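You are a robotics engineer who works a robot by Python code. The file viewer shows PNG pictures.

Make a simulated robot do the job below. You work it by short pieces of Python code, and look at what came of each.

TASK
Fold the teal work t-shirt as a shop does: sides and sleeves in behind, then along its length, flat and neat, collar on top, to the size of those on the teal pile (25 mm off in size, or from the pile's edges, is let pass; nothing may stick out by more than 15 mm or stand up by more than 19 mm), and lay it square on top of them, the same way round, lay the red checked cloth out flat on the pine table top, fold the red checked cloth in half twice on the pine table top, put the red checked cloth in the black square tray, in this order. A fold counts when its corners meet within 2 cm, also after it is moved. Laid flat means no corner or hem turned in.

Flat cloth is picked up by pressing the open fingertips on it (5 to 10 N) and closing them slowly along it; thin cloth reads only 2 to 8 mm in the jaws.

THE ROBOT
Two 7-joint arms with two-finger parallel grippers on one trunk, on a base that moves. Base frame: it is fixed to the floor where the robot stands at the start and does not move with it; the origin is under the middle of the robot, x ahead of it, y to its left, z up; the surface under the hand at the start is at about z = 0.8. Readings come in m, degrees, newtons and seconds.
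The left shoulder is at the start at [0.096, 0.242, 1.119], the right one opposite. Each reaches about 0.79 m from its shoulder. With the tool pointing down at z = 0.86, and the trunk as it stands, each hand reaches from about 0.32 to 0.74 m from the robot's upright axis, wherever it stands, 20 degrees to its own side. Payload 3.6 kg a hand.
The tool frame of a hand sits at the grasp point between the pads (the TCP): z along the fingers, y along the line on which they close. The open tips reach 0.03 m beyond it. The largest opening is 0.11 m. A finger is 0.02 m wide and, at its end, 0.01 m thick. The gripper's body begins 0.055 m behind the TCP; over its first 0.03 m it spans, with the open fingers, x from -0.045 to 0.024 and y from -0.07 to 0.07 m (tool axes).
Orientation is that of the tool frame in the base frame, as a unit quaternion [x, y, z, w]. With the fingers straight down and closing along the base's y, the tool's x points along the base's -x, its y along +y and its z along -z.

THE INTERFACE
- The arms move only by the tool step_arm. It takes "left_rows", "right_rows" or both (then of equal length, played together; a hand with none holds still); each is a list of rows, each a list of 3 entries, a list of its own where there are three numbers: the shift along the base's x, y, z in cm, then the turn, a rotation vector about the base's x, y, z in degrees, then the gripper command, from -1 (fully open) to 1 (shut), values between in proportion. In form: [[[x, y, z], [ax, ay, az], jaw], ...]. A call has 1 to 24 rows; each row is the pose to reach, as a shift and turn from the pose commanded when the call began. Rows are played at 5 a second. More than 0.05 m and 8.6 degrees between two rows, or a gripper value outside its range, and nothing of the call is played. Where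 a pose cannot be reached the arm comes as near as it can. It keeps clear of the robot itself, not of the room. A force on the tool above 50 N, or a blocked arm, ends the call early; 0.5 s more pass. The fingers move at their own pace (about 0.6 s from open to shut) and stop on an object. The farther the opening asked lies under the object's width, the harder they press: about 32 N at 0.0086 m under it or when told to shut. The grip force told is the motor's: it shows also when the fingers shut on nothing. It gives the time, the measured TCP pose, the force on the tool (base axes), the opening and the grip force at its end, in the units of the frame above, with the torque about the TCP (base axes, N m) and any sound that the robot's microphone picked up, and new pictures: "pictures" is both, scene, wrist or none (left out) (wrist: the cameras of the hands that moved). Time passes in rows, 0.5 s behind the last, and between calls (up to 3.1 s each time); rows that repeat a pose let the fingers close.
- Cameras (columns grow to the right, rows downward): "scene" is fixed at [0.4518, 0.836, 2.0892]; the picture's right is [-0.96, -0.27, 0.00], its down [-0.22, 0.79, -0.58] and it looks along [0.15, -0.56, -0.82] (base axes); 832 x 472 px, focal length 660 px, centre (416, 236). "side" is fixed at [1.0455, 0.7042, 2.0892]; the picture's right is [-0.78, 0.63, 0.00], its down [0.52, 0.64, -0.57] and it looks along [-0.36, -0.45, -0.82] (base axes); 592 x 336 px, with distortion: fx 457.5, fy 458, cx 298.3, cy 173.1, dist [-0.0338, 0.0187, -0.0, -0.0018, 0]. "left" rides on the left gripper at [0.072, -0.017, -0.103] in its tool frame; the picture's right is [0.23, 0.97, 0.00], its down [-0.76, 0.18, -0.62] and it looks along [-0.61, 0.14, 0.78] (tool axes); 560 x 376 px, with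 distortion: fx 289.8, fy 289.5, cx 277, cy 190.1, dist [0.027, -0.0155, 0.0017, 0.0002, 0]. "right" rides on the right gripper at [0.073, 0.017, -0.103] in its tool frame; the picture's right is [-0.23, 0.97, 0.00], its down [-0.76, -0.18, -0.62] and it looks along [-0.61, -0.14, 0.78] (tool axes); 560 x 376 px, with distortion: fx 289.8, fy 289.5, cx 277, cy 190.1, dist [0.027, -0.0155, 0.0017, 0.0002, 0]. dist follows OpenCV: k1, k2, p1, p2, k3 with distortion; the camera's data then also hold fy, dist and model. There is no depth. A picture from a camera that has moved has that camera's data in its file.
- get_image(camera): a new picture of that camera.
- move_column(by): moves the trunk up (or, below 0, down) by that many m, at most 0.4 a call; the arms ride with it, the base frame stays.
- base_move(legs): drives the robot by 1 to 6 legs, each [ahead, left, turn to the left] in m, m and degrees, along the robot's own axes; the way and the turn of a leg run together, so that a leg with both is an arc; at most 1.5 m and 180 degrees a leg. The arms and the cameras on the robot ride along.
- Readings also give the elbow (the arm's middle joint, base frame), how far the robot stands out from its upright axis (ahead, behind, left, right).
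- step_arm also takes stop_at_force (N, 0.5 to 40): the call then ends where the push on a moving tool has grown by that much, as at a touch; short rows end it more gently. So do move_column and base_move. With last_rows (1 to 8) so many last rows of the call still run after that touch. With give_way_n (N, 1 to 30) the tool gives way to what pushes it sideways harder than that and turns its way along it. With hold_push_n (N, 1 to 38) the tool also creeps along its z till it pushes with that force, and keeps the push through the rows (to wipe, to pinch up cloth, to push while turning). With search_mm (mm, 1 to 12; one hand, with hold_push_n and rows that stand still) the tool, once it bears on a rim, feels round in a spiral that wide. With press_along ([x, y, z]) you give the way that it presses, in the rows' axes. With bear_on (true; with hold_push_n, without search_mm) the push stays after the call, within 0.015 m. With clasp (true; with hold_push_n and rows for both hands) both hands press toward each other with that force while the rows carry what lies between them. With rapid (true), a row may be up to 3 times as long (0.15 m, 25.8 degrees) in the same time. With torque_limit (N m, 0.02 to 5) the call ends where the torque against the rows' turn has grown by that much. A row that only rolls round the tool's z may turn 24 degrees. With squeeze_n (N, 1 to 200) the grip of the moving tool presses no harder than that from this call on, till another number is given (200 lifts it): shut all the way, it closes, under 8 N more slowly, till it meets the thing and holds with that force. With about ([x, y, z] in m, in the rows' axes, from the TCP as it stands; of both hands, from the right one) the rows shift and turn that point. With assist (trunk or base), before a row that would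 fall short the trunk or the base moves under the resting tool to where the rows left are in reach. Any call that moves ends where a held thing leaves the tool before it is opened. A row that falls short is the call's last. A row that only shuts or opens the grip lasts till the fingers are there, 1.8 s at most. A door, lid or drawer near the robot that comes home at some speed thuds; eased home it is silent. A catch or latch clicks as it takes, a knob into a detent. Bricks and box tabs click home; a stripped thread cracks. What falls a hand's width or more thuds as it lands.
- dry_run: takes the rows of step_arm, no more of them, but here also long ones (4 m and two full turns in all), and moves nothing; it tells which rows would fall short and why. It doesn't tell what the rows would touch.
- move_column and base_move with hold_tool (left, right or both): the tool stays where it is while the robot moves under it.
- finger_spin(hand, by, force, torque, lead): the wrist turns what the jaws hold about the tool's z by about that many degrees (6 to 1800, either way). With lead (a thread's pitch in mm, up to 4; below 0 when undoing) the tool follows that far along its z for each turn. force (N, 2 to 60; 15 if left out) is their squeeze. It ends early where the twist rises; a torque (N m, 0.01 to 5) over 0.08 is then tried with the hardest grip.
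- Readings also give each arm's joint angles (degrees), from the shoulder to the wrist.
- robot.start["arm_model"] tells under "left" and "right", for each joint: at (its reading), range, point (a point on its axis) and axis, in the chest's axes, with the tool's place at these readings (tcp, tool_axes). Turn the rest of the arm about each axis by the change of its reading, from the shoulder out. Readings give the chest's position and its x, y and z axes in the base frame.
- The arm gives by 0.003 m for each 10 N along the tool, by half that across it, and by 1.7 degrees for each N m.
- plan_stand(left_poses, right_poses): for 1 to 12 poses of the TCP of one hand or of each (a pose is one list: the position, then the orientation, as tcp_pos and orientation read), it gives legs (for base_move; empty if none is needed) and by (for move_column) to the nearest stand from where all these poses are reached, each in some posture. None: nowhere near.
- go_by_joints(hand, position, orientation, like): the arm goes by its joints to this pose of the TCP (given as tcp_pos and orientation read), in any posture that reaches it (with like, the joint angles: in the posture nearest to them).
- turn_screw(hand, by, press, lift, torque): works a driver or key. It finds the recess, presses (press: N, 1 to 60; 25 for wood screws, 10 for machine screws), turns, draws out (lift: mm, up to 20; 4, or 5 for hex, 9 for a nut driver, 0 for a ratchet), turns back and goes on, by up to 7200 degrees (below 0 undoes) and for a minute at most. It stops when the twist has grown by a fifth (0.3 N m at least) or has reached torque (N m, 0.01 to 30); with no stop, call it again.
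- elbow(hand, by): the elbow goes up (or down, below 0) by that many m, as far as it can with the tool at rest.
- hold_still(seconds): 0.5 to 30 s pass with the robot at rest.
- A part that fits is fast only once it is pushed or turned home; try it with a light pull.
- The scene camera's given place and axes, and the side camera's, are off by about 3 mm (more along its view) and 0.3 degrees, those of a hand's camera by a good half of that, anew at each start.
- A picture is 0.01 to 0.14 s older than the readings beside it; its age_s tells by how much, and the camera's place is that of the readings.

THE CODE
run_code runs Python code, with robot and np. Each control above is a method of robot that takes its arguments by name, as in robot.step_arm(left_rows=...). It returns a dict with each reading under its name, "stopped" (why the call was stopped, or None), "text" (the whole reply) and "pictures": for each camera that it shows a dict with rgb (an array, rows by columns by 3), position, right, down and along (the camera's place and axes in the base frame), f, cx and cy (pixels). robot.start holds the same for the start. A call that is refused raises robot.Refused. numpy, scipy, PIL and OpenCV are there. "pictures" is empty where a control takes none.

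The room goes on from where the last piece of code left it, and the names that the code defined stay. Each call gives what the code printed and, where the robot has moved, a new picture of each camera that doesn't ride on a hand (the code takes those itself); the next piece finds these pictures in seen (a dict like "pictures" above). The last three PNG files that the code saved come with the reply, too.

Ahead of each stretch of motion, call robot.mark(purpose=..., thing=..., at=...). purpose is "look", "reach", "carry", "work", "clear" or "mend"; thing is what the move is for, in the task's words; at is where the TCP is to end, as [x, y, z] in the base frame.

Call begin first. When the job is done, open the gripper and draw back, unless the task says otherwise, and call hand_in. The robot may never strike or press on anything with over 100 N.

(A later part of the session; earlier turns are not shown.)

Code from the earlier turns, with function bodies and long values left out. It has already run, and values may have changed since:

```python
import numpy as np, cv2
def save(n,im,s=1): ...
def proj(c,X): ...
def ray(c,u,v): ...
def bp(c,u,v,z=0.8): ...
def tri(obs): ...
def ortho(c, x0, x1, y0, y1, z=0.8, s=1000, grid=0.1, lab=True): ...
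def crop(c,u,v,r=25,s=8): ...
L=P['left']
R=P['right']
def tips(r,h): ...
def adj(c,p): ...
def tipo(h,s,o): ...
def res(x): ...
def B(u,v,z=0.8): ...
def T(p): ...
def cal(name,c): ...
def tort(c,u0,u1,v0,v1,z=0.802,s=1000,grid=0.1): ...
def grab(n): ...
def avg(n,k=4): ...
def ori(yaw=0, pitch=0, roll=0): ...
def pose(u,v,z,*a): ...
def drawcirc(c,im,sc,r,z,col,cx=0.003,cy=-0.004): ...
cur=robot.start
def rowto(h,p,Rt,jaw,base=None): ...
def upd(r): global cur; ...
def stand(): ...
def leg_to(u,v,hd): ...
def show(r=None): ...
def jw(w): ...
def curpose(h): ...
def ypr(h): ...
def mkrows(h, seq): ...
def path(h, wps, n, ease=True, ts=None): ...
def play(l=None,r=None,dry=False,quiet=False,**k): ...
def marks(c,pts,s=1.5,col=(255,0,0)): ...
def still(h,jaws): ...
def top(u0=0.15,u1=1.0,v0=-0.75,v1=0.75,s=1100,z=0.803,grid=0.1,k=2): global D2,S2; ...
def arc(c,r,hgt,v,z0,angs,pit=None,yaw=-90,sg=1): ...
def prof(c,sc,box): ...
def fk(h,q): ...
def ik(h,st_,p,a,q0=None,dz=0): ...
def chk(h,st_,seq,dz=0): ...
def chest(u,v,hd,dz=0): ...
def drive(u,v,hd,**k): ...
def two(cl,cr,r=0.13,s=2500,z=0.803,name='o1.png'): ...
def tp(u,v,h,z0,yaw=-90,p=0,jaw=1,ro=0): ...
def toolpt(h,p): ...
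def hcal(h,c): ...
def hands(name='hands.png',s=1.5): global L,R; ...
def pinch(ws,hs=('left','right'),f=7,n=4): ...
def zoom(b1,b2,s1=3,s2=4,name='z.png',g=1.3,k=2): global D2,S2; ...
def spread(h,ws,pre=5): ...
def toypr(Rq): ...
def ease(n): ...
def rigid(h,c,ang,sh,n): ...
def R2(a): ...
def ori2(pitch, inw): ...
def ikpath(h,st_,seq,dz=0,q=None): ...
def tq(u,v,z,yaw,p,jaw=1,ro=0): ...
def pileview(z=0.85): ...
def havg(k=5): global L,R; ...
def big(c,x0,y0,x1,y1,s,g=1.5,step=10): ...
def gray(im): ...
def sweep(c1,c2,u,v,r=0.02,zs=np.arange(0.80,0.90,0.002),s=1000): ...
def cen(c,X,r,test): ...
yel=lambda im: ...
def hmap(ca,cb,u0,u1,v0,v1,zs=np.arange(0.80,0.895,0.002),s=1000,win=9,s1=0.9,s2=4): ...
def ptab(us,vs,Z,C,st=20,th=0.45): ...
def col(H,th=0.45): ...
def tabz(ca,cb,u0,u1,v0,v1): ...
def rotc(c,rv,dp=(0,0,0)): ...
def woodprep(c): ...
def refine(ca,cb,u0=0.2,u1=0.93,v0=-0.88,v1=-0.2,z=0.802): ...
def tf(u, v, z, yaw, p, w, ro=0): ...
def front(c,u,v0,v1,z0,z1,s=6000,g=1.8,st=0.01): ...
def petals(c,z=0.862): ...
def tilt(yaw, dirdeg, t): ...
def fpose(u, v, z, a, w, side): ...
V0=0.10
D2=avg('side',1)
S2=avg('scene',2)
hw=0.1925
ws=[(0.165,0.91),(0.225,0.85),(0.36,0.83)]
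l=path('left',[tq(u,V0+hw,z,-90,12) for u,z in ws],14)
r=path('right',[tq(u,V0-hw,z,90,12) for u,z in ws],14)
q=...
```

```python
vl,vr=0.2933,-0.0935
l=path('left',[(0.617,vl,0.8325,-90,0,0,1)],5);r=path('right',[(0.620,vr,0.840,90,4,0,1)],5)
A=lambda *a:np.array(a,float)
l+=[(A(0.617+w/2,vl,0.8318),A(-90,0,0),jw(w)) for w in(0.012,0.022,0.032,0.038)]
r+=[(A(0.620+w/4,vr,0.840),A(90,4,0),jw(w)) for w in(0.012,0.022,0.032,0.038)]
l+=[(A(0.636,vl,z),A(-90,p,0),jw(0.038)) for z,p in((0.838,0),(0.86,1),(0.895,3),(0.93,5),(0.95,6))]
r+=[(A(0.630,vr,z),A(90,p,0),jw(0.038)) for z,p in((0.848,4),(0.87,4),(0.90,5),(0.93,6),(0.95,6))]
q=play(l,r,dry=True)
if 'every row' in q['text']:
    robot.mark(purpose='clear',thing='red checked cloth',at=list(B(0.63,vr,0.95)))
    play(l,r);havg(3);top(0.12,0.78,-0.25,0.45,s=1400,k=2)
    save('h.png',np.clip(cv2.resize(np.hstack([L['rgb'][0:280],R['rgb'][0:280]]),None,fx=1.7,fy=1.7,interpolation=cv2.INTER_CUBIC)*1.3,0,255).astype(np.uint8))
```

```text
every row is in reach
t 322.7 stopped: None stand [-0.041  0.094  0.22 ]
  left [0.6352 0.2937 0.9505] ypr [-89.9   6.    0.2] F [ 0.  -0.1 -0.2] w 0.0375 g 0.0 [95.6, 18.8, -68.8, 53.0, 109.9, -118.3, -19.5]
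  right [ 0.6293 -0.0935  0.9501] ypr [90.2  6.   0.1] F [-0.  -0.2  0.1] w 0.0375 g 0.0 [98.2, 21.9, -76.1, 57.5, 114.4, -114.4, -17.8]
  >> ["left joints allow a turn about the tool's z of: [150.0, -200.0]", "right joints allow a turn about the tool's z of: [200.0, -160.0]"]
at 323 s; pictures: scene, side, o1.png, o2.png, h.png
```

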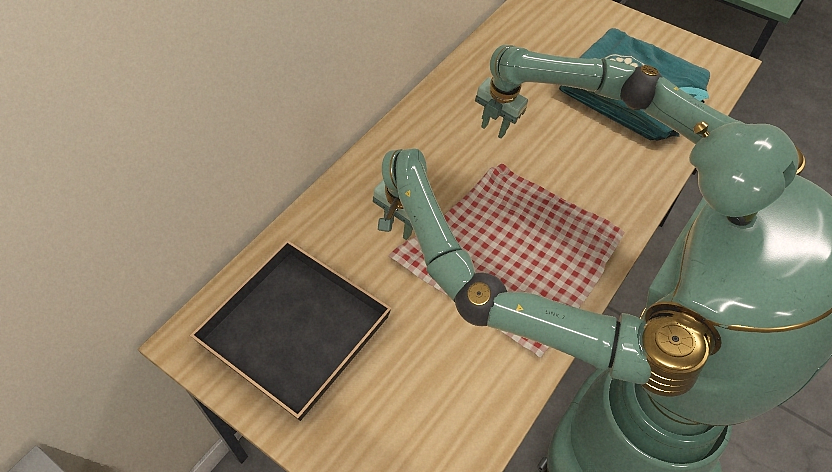

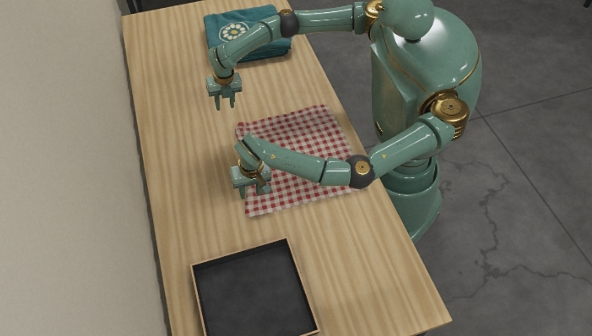

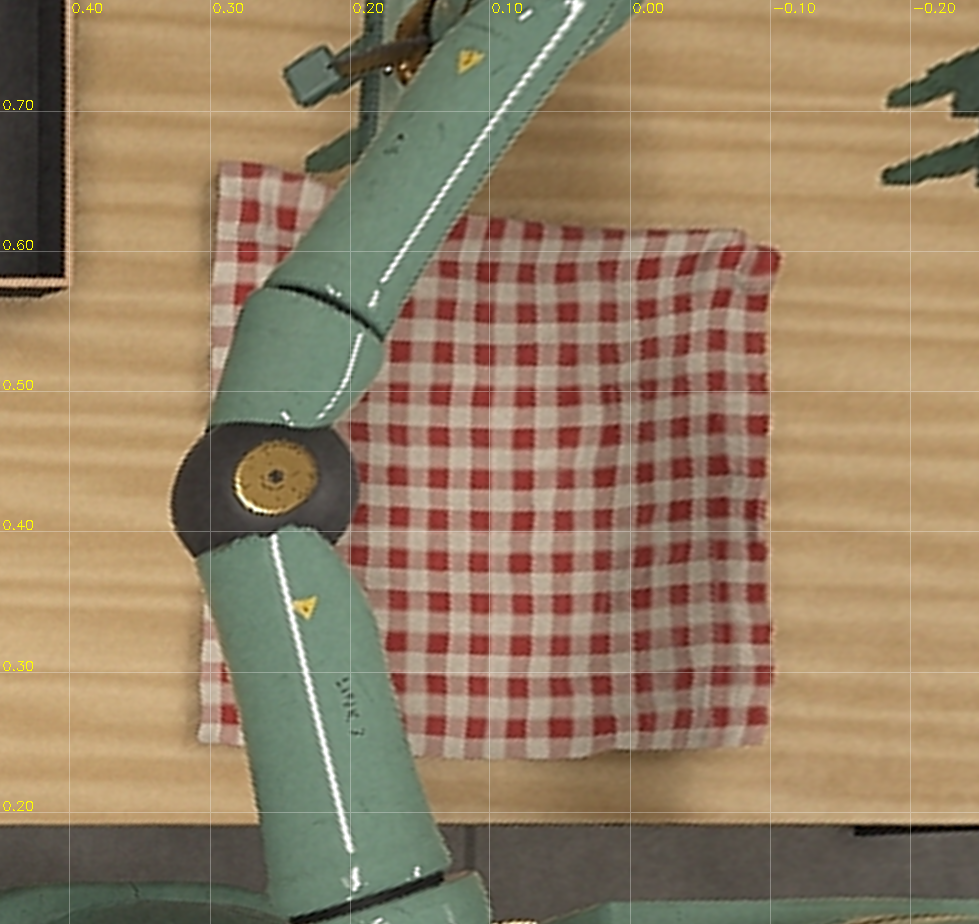

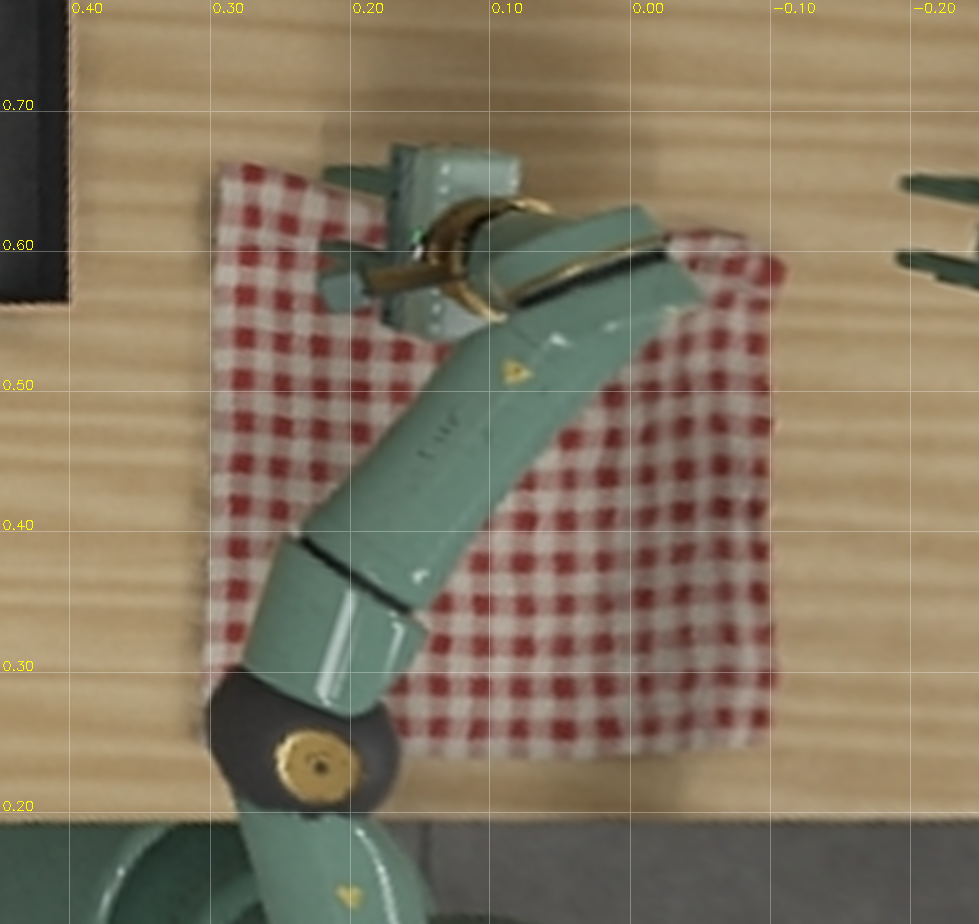

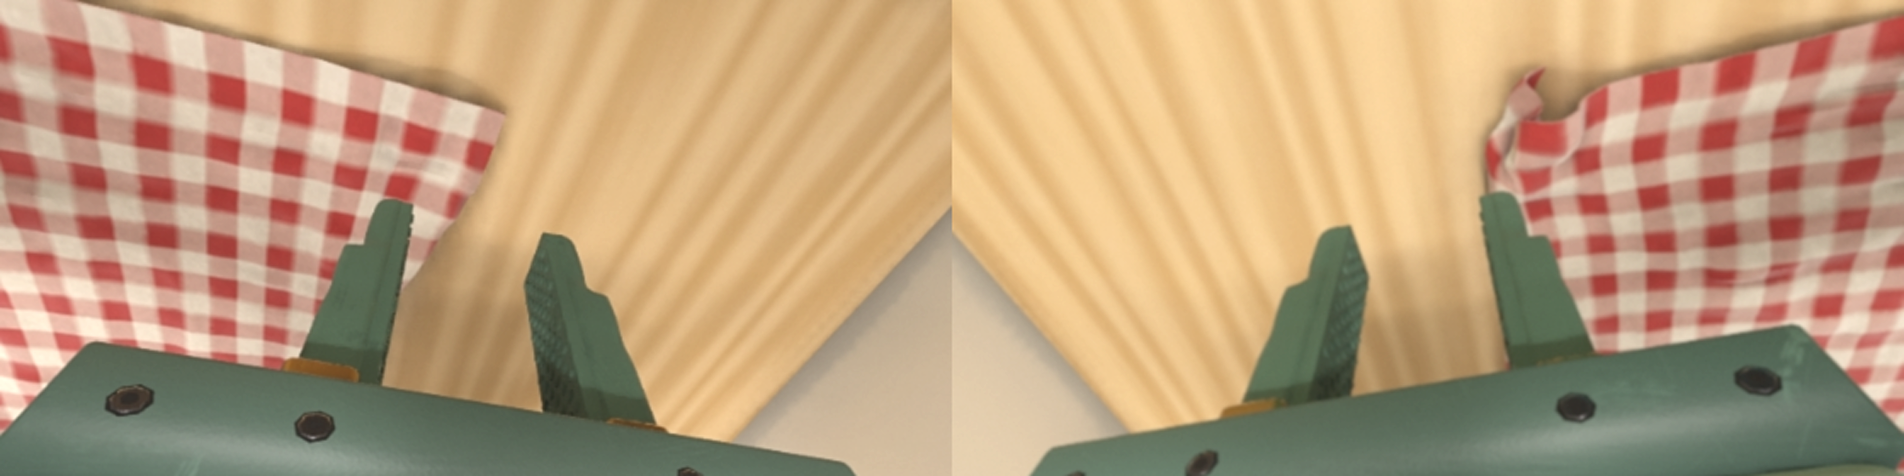

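```python
havg(6)
save('b.png',big(R,270,0,440,200,7,g=1.4))
save('c.png',np.clip(np.hstack([tort(c,0.52,0.70,-0.14,0.2,z=0.805,s=2800,grid=0.02) for c in(S2,R)])*1.3,0,255).astype(np.uint8))
S2=avg('scene',6);D2=avg('side',6)
save('a.png',np.hstack([big(S2,440,150,540,230,10,g=1.4),big(D2,220,105,290,155,16,g=1.7)]))
```

```text
at 323 s; pictures: b.png, c.png
```

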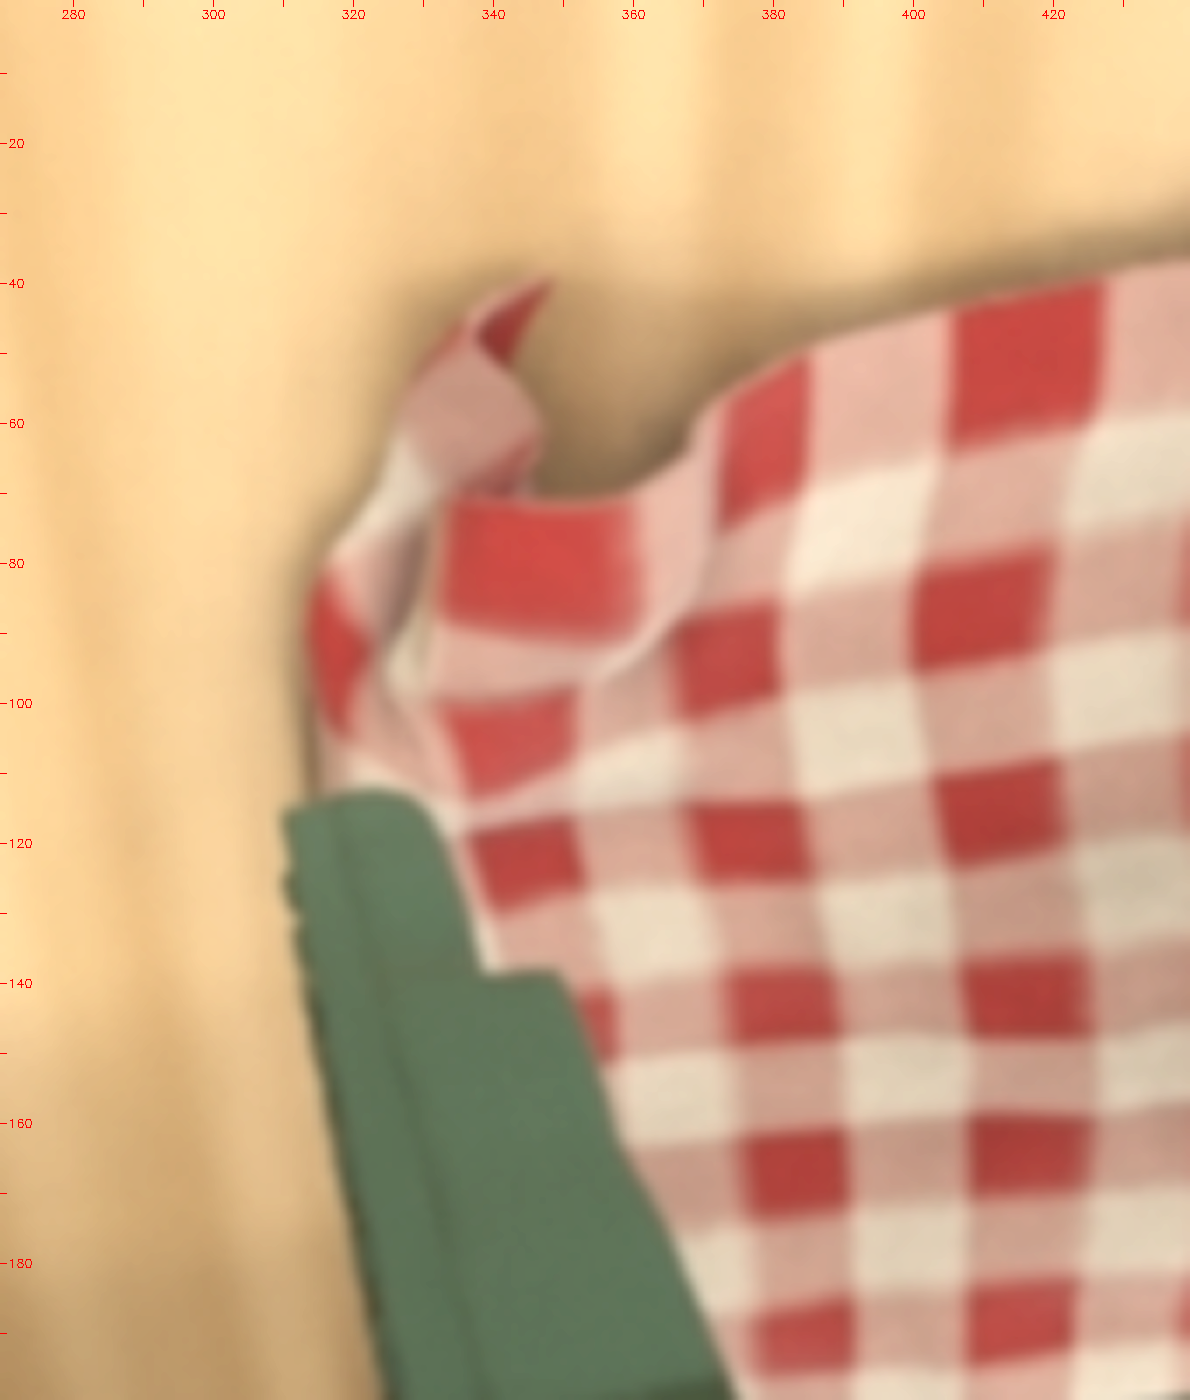

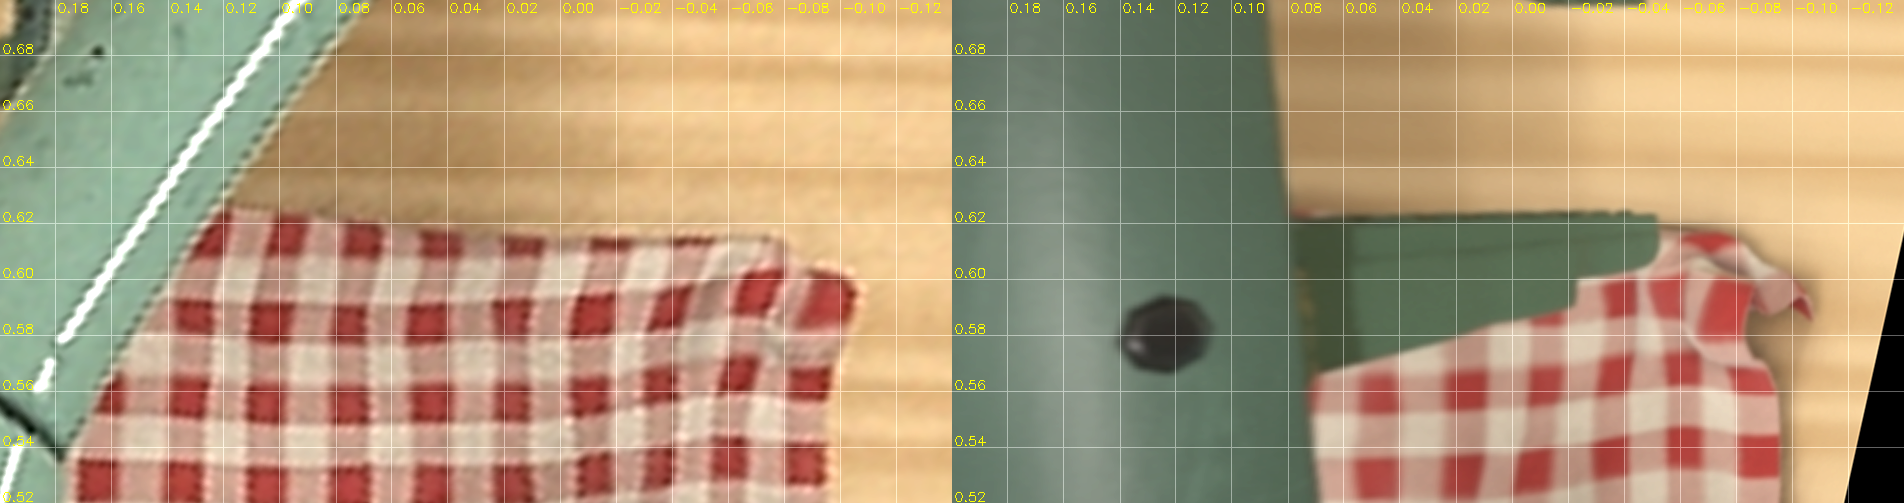

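```python
R_hi=R
l=path('left',[(0.628,0.283,0.87,-90,0,0,jw(0.03)),(0.628,0.283,0.8305,-90,0,0,jw(0.03))],8)
r=path('right',[(0.59,-0.112,0.89,62,0,0,jw(0.024)),(0.588,-0.112,0.868,55,0,0,jw(0.022))],8)
q=play(l,r,dry=True)
if 'every row' in q['text']:
    robot.mark(purpose='mend',thing='red checked cloth',at=list(B(0.586,-0.108,0.836)))
    play(l,r);havg(3);R_lo=R
    save('b.png',np.hstack([big(R_hi,290,10,400,130,8,g=1.4),big(R,240,30,380,150,8,g=1.4)]))
    save('c.png',np.clip(np.hstack([tort(c,0.54,0.65,-0.14,-0.03,z=0.808,s=8000,grid=0.01) for c in(R_hi,R)])*1.3,0,255).astype(np.uint8))
```

```text
every row is in reach
t 325.3 stopped: None stand [-0.041  0.094  0.22 ]
  left [0.628  0.2823 0.8338] ypr [-90.    0.2   0. ] F [-1.3 -0.7  7.7] w 0.0293 g 0.0 [86.2, 12.1, -69.3, 40.0, 101.0, -107.4, -31.0]
  right [ 0.5876 -0.1117  0.8678] ypr [54.8  0.1  0.2] F [-0.1 -0.   0.1] w 0.0225 g 0.0 [92.8, 28.5, -84.1, 66.5, 115.6, -106.2, 17.1]
  >> ["left joints allow a turn about the tool's z of: [140.0, -210.0]", "right joints allow a turn about the tool's z of: [180.0, -190.0]"]
at 325 s; pictures: scene, side, b.png, c.png
```

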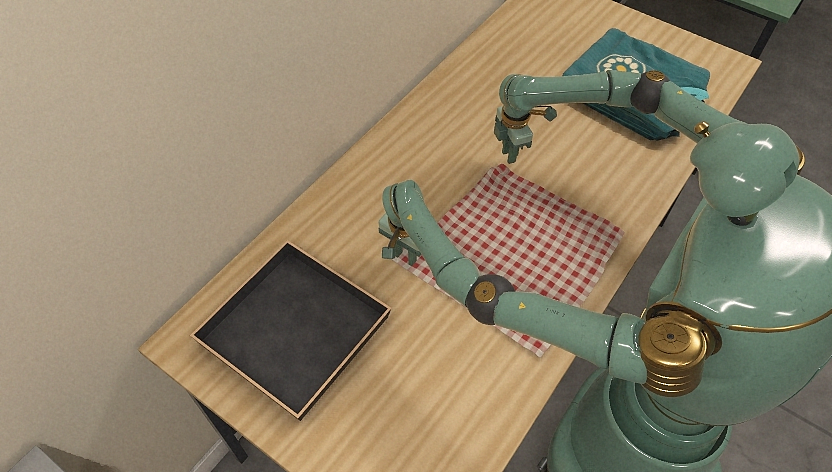

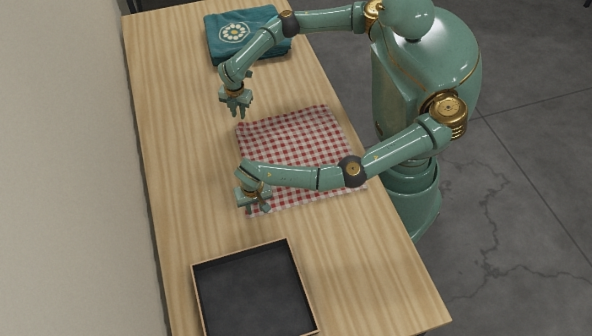

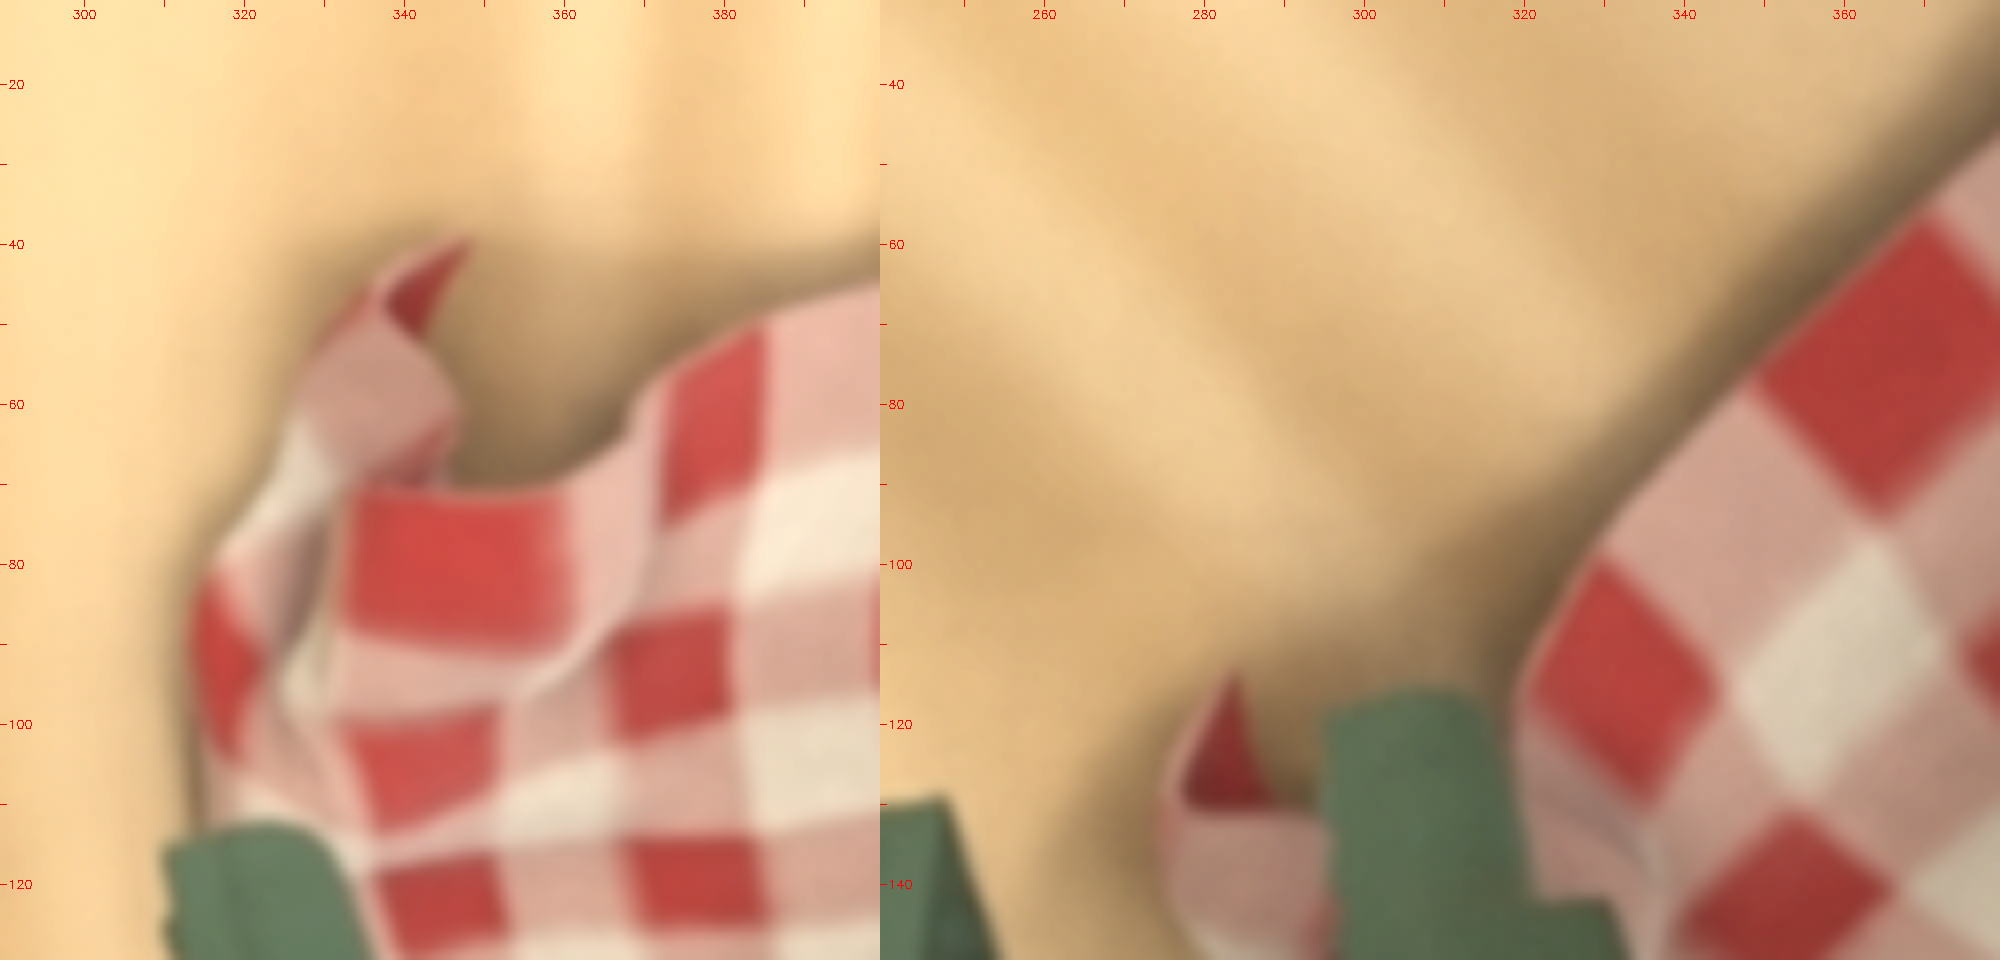

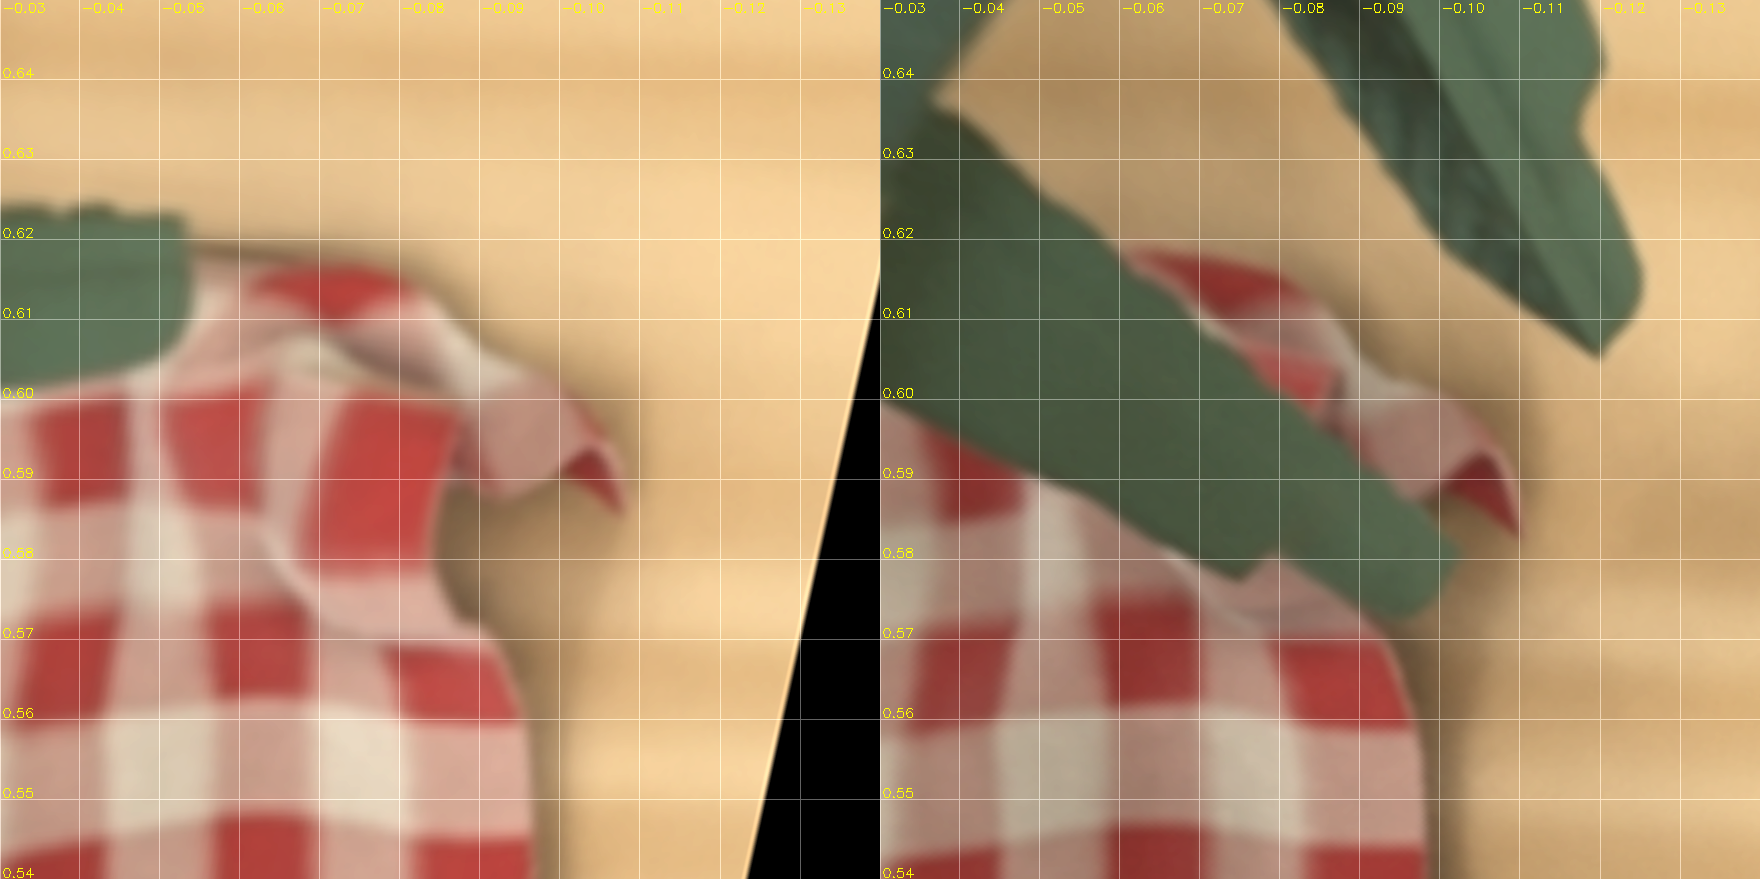

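```python
r=path('right',[(0.587,-0.1095,0.853,49,0,0,jw(0.018)),(0.5875,-0.1075,0.8355,48,0,0,jw(0.018))],5)
robot.mark(purpose='mend',thing='red checked cloth',at=list(B(*r[-1][0])))
play(r=r,quiet=True);c0=hcal('right',robot.get_image(camera='right')['pictures']['right']);show()
save('b.png',big(c0,220,50,380,190,8,g=1.6))
```

```text
>> ["right joints allow a turn about the tool's z of: [160.0, -200.0]"]
t 326.7 stopped: None stand [-0.041  0.094  0.22 ]
  left [0.628  0.2823 0.8338] ypr [-90.    0.2   0. ] F [-1.2 -0.6  7. ] w 0.0293 g 0.2 [86.2, 12.1, -69.3, 40.0, 101.0, -107.4, -30.9]
  right [ 0.5878 -0.1077  0.8358] ypr [48.  -0.2 -0.4] F [-0.1 -0.1  0.5] w 0.0195 g 0.0 [90.0, 26.8, -85.2, 63.9, 112.2, -102.5, 21.6]
at 327 s; pictures: scene, side, b.png
```

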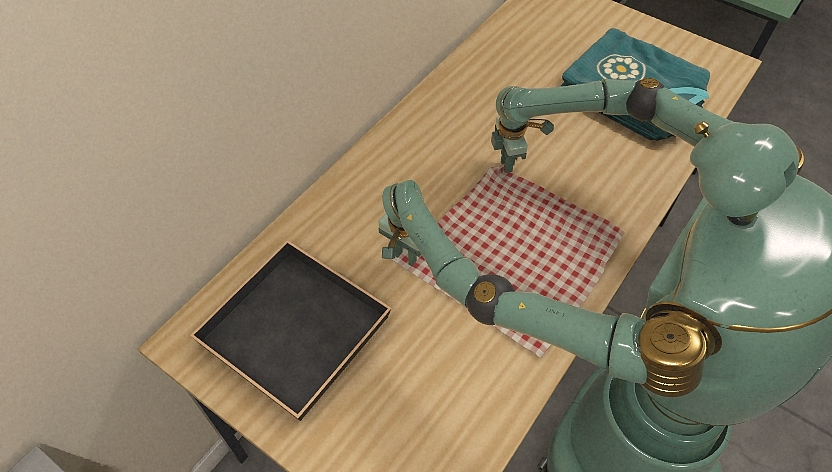

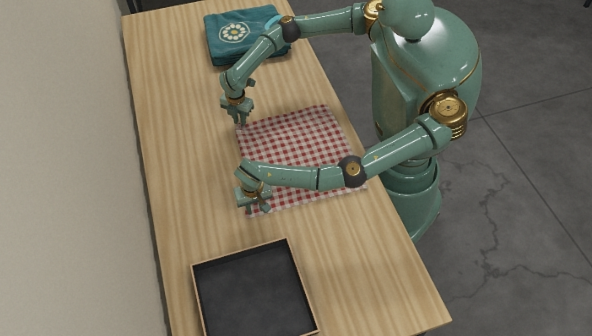

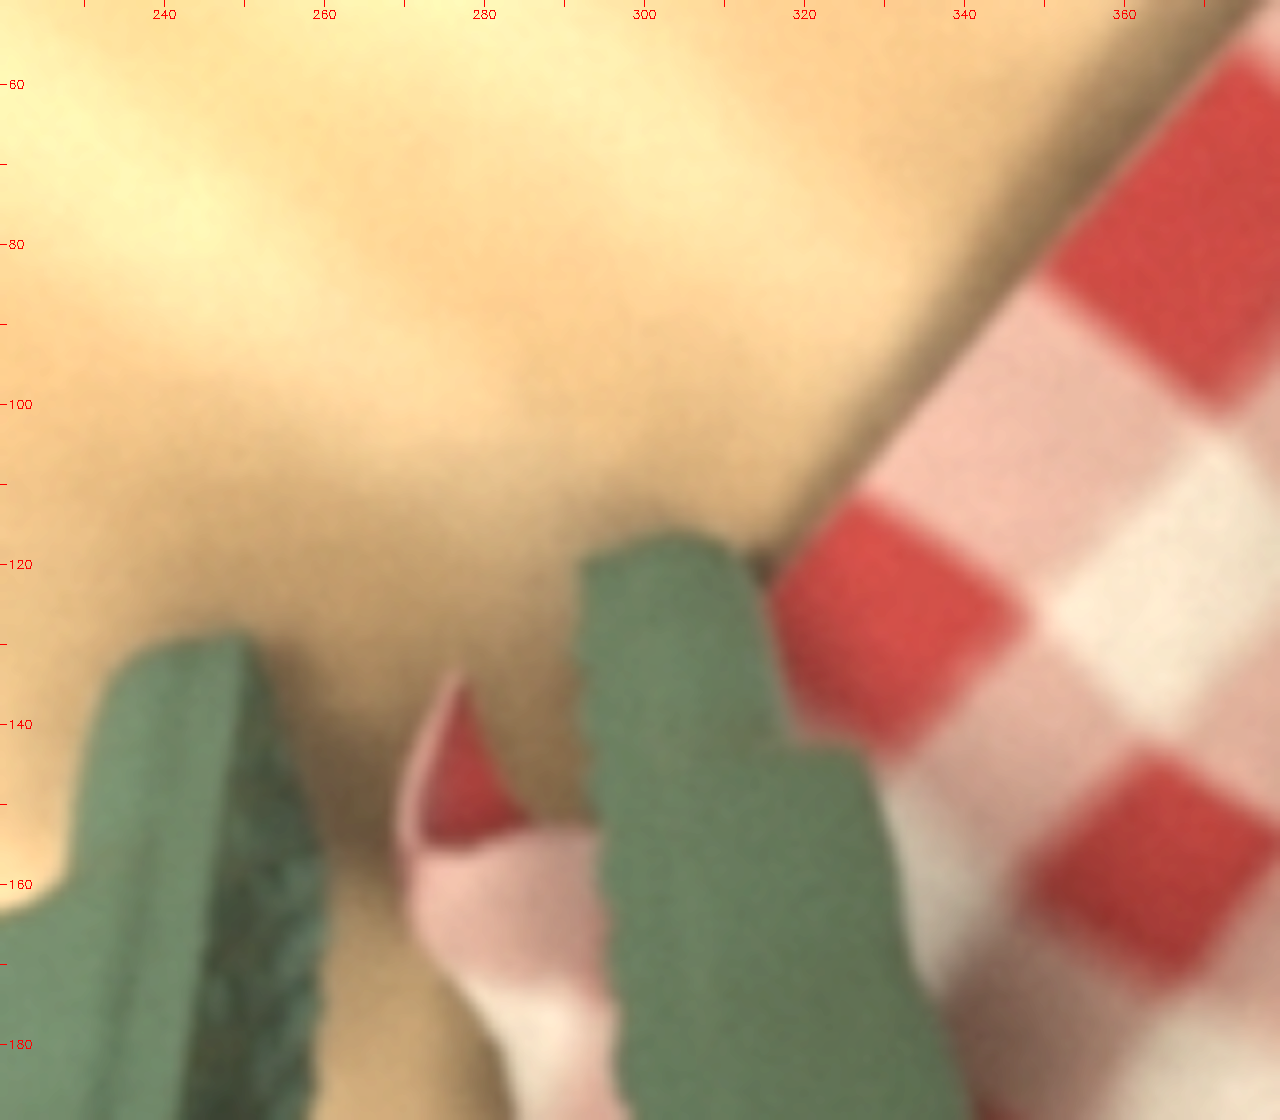

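```python
p,_=curpose('right');a=ypr('right')
play(r=[(p+[0,0,-0.0012],a,j) for j in(jw(0.013),jw(0.007),1,1)])
c0=hcal('right',robot.get_image(camera='right')['pictures']['right'])
r=path('right',[tq(0.598,-0.112,0.822,55,6),tq(0.635,-0.112,0.83,75,24),tq(0.664,-0.116,0.818,90,40)],11)
q=play(r=r,dry=True)
if 'every row' in q['text'] and cur['right_opening']>0.0006 if 'right_opening' in cur else True:
    robot.mark(purpose='mend',thing='red checked cloth',at=list(B(*r[-1][0])))
    play(r=r);c1=hcal('right',robot.get_image(camera='right')['pictures']['right'])
    save('b.png',np.hstack([big(c0,220,50,380,190,5,g=1.6),big(c1,220,20,440,195,4,g=1.5)]))
    top(0.42,0.78,-0.25,0.35,s=1800,k=1)
```

```text
t 327.6 stopped: None stand [-0.041  0.094  0.22 ]
  left [0.628  0.2824 0.8338] ypr [-90.    0.2   0. ] F [-0.8 -0.8  7.2] w 0.0293 g 0.0 [86.2, 12.1, -69.3, 39.9, 101.0, -107.3, -31.0]
  right [ 0.5878 -0.1075  0.8357] ypr [48.  -0.1 -0.2] F [-0.6 -0.   2.8] w 0.0018 g 22.2 [89.9, 26.8, -85.1, 63.9, 112.2, -102.4, 21.4]
  >> ["right joints allow a turn about the tool's z of: [160.0, -200.0]"]
every row is in reach
t 330.3 stopped: None stand [-0.041  0.094  0.22 ]
  left [0.628  0.2823 0.8338] ypr [-90.    0.2   0. ] F [-0.8 -0.5  6.1] w 0.0293 g 0.0 [86.2, 12.1, -69.3, 40.0, 101.1, -107.4, -30.9]
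  right [ 0.6444 -0.1154  0.8407] ypr [90.  40.2  0.2] F [-0.8 -0.2  1. ] w 0.0018 g 22.1 [81.9, 37.1, -83.0, 84.6, 59.2, -68.7, -11.4]
  >> ["right joints allow a turn about the tool's z of: [250.0, -190.0]"]
at 330 s; pictures: scene, side, b.png, o1.png, o2.png
```

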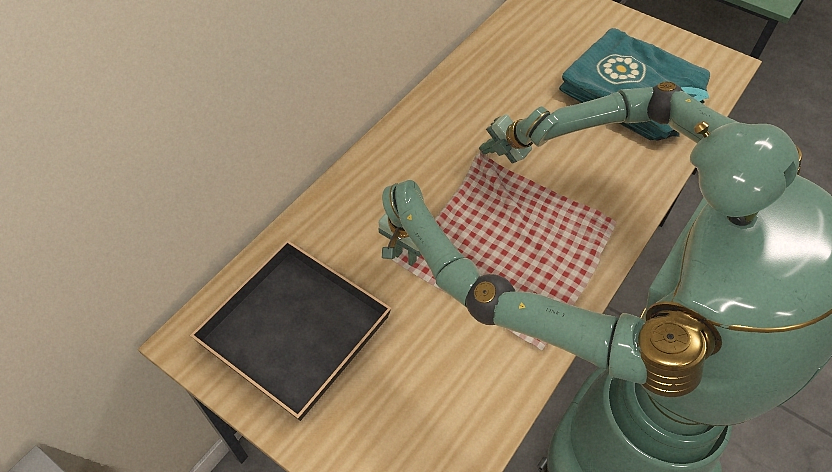

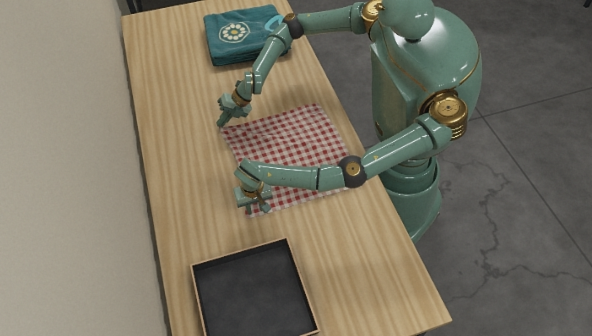

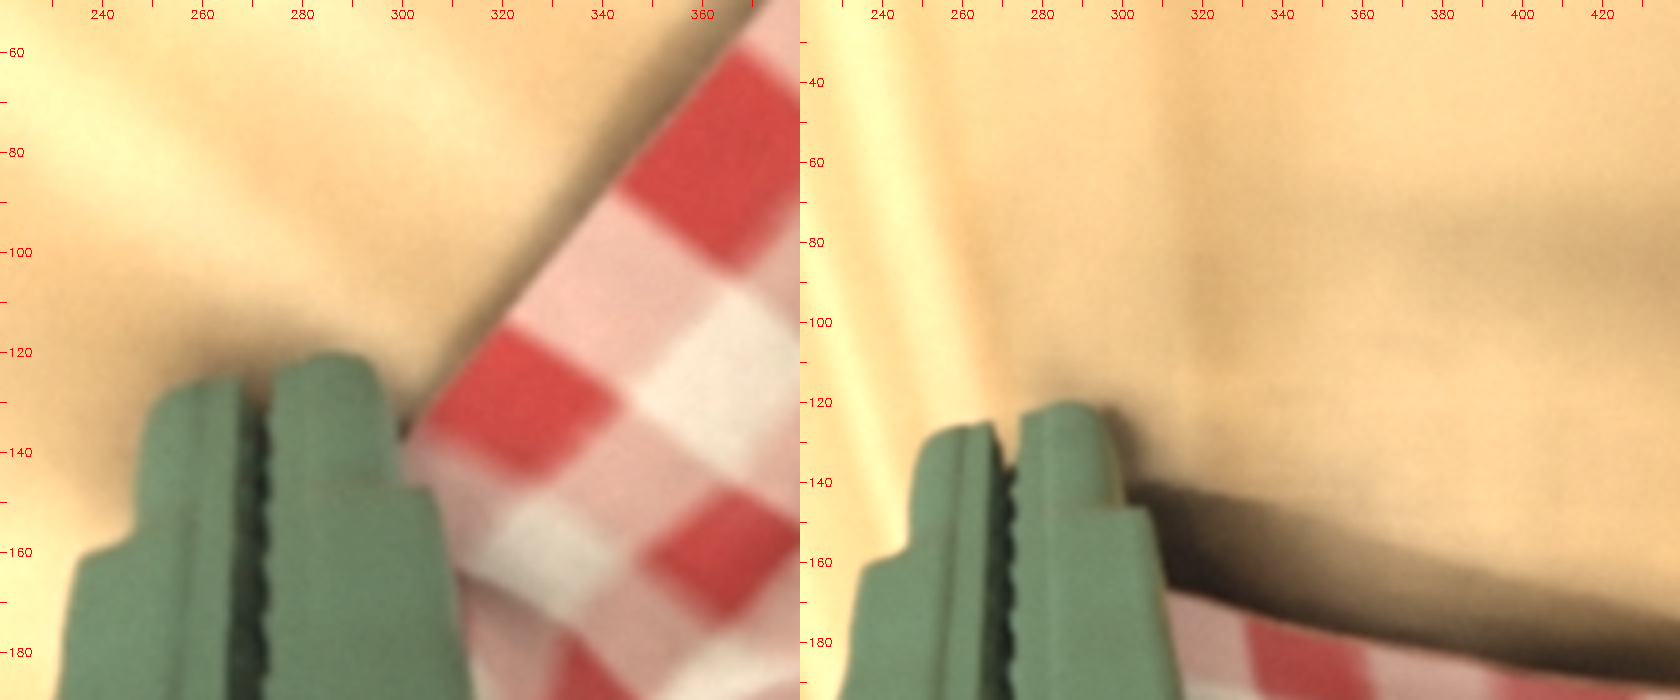

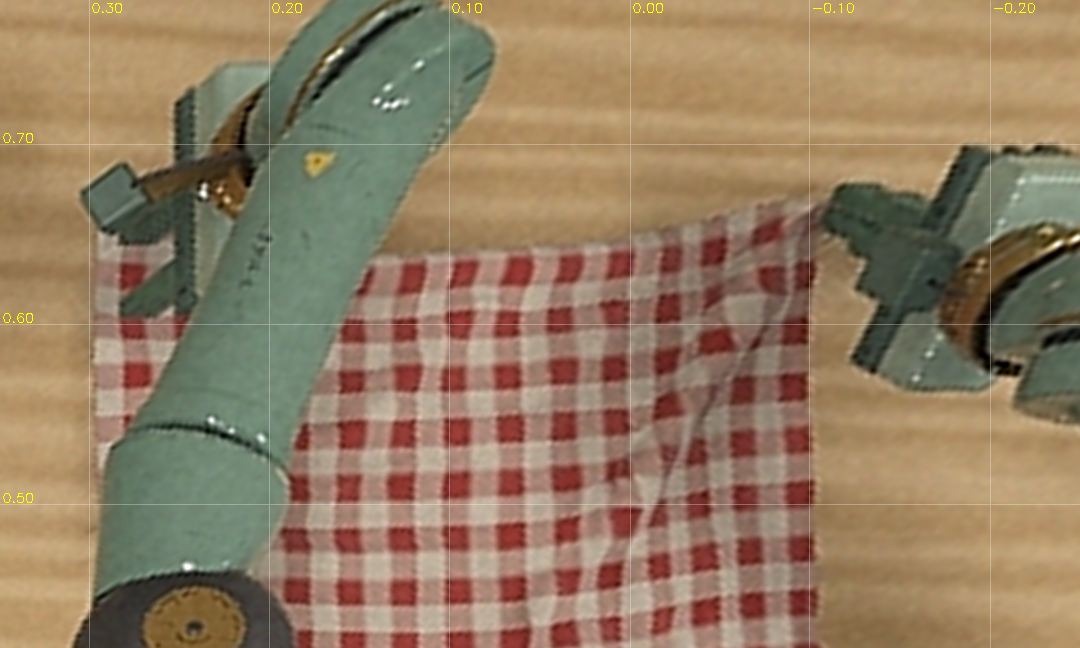

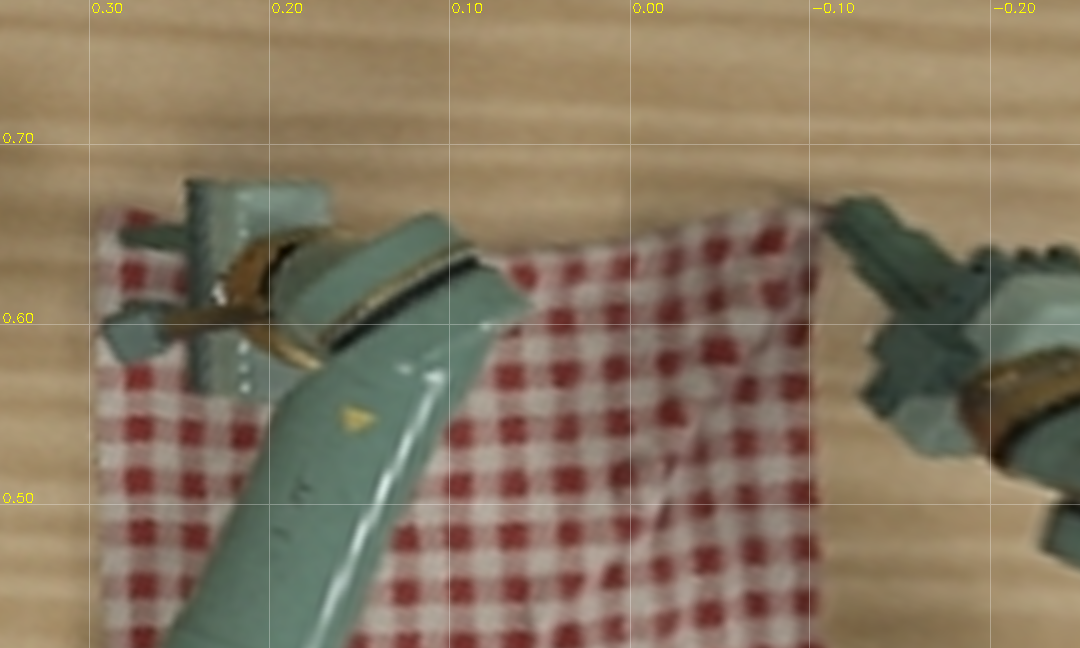

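```python
robot.mark(purpose='mend',thing='red checked cloth',at=list(B(*tq(0.665,-0.118,0.875,90,40)[:3])))
play(r=path('right',[tq(0.662,-0.106,0.875,90,40)],4),quiet=True)
play(r=path('right',[tq(0.666,-0.128,0.875,90,40)],5,ease=False),stop_at_force=1.5)
top(0.2,0.78,-0.25,0.35,s=1600,k=1)
save('a.png',np.hstack([big(S2,400,130,540,260,6,g=1.4),big(D2,205,100,300,178,10,g=1.7)]))
```

```text
>> ["right joints allow a turn about the tool's z of: [250.0, -170.0]"]
t 333.6 stopped: stopped in row 5 (right hand): the force on the tool changed by as much as was asked; the commanded pose now lies on the row's line, as far along as the tool got stand [-0.041  0.094  0.22 ]
  left [0.6286 0.2815 0.8339] ypr [-90.    0.1  -0.1] F [-0.3 -1.1  2.8] w 0.0293 g 0.1 [86.4, 12.0, -69.2, 39.9, 101.2, -107.6, -30.8]
  right [ 0.6466 -0.1243  0.898 ] ypr [90.  40.  -0.2] F [-0.9  0.8  0.9] w 0.0018 g 22.8 [88.0, 39.4, -81.8, 88.0, 67.5, -75.1, -12.6]
  >> ["right joints allow a turn about the tool's z of: [250.0, -170.0]", "stopped in row 5 (right hand): the force on the tool changed by as much as was asked; the commanded pose now lies on the row's line, as far along as the tool got"]
at 334 s; pictures: scene, side, o1.png, o2.png, a.png
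```

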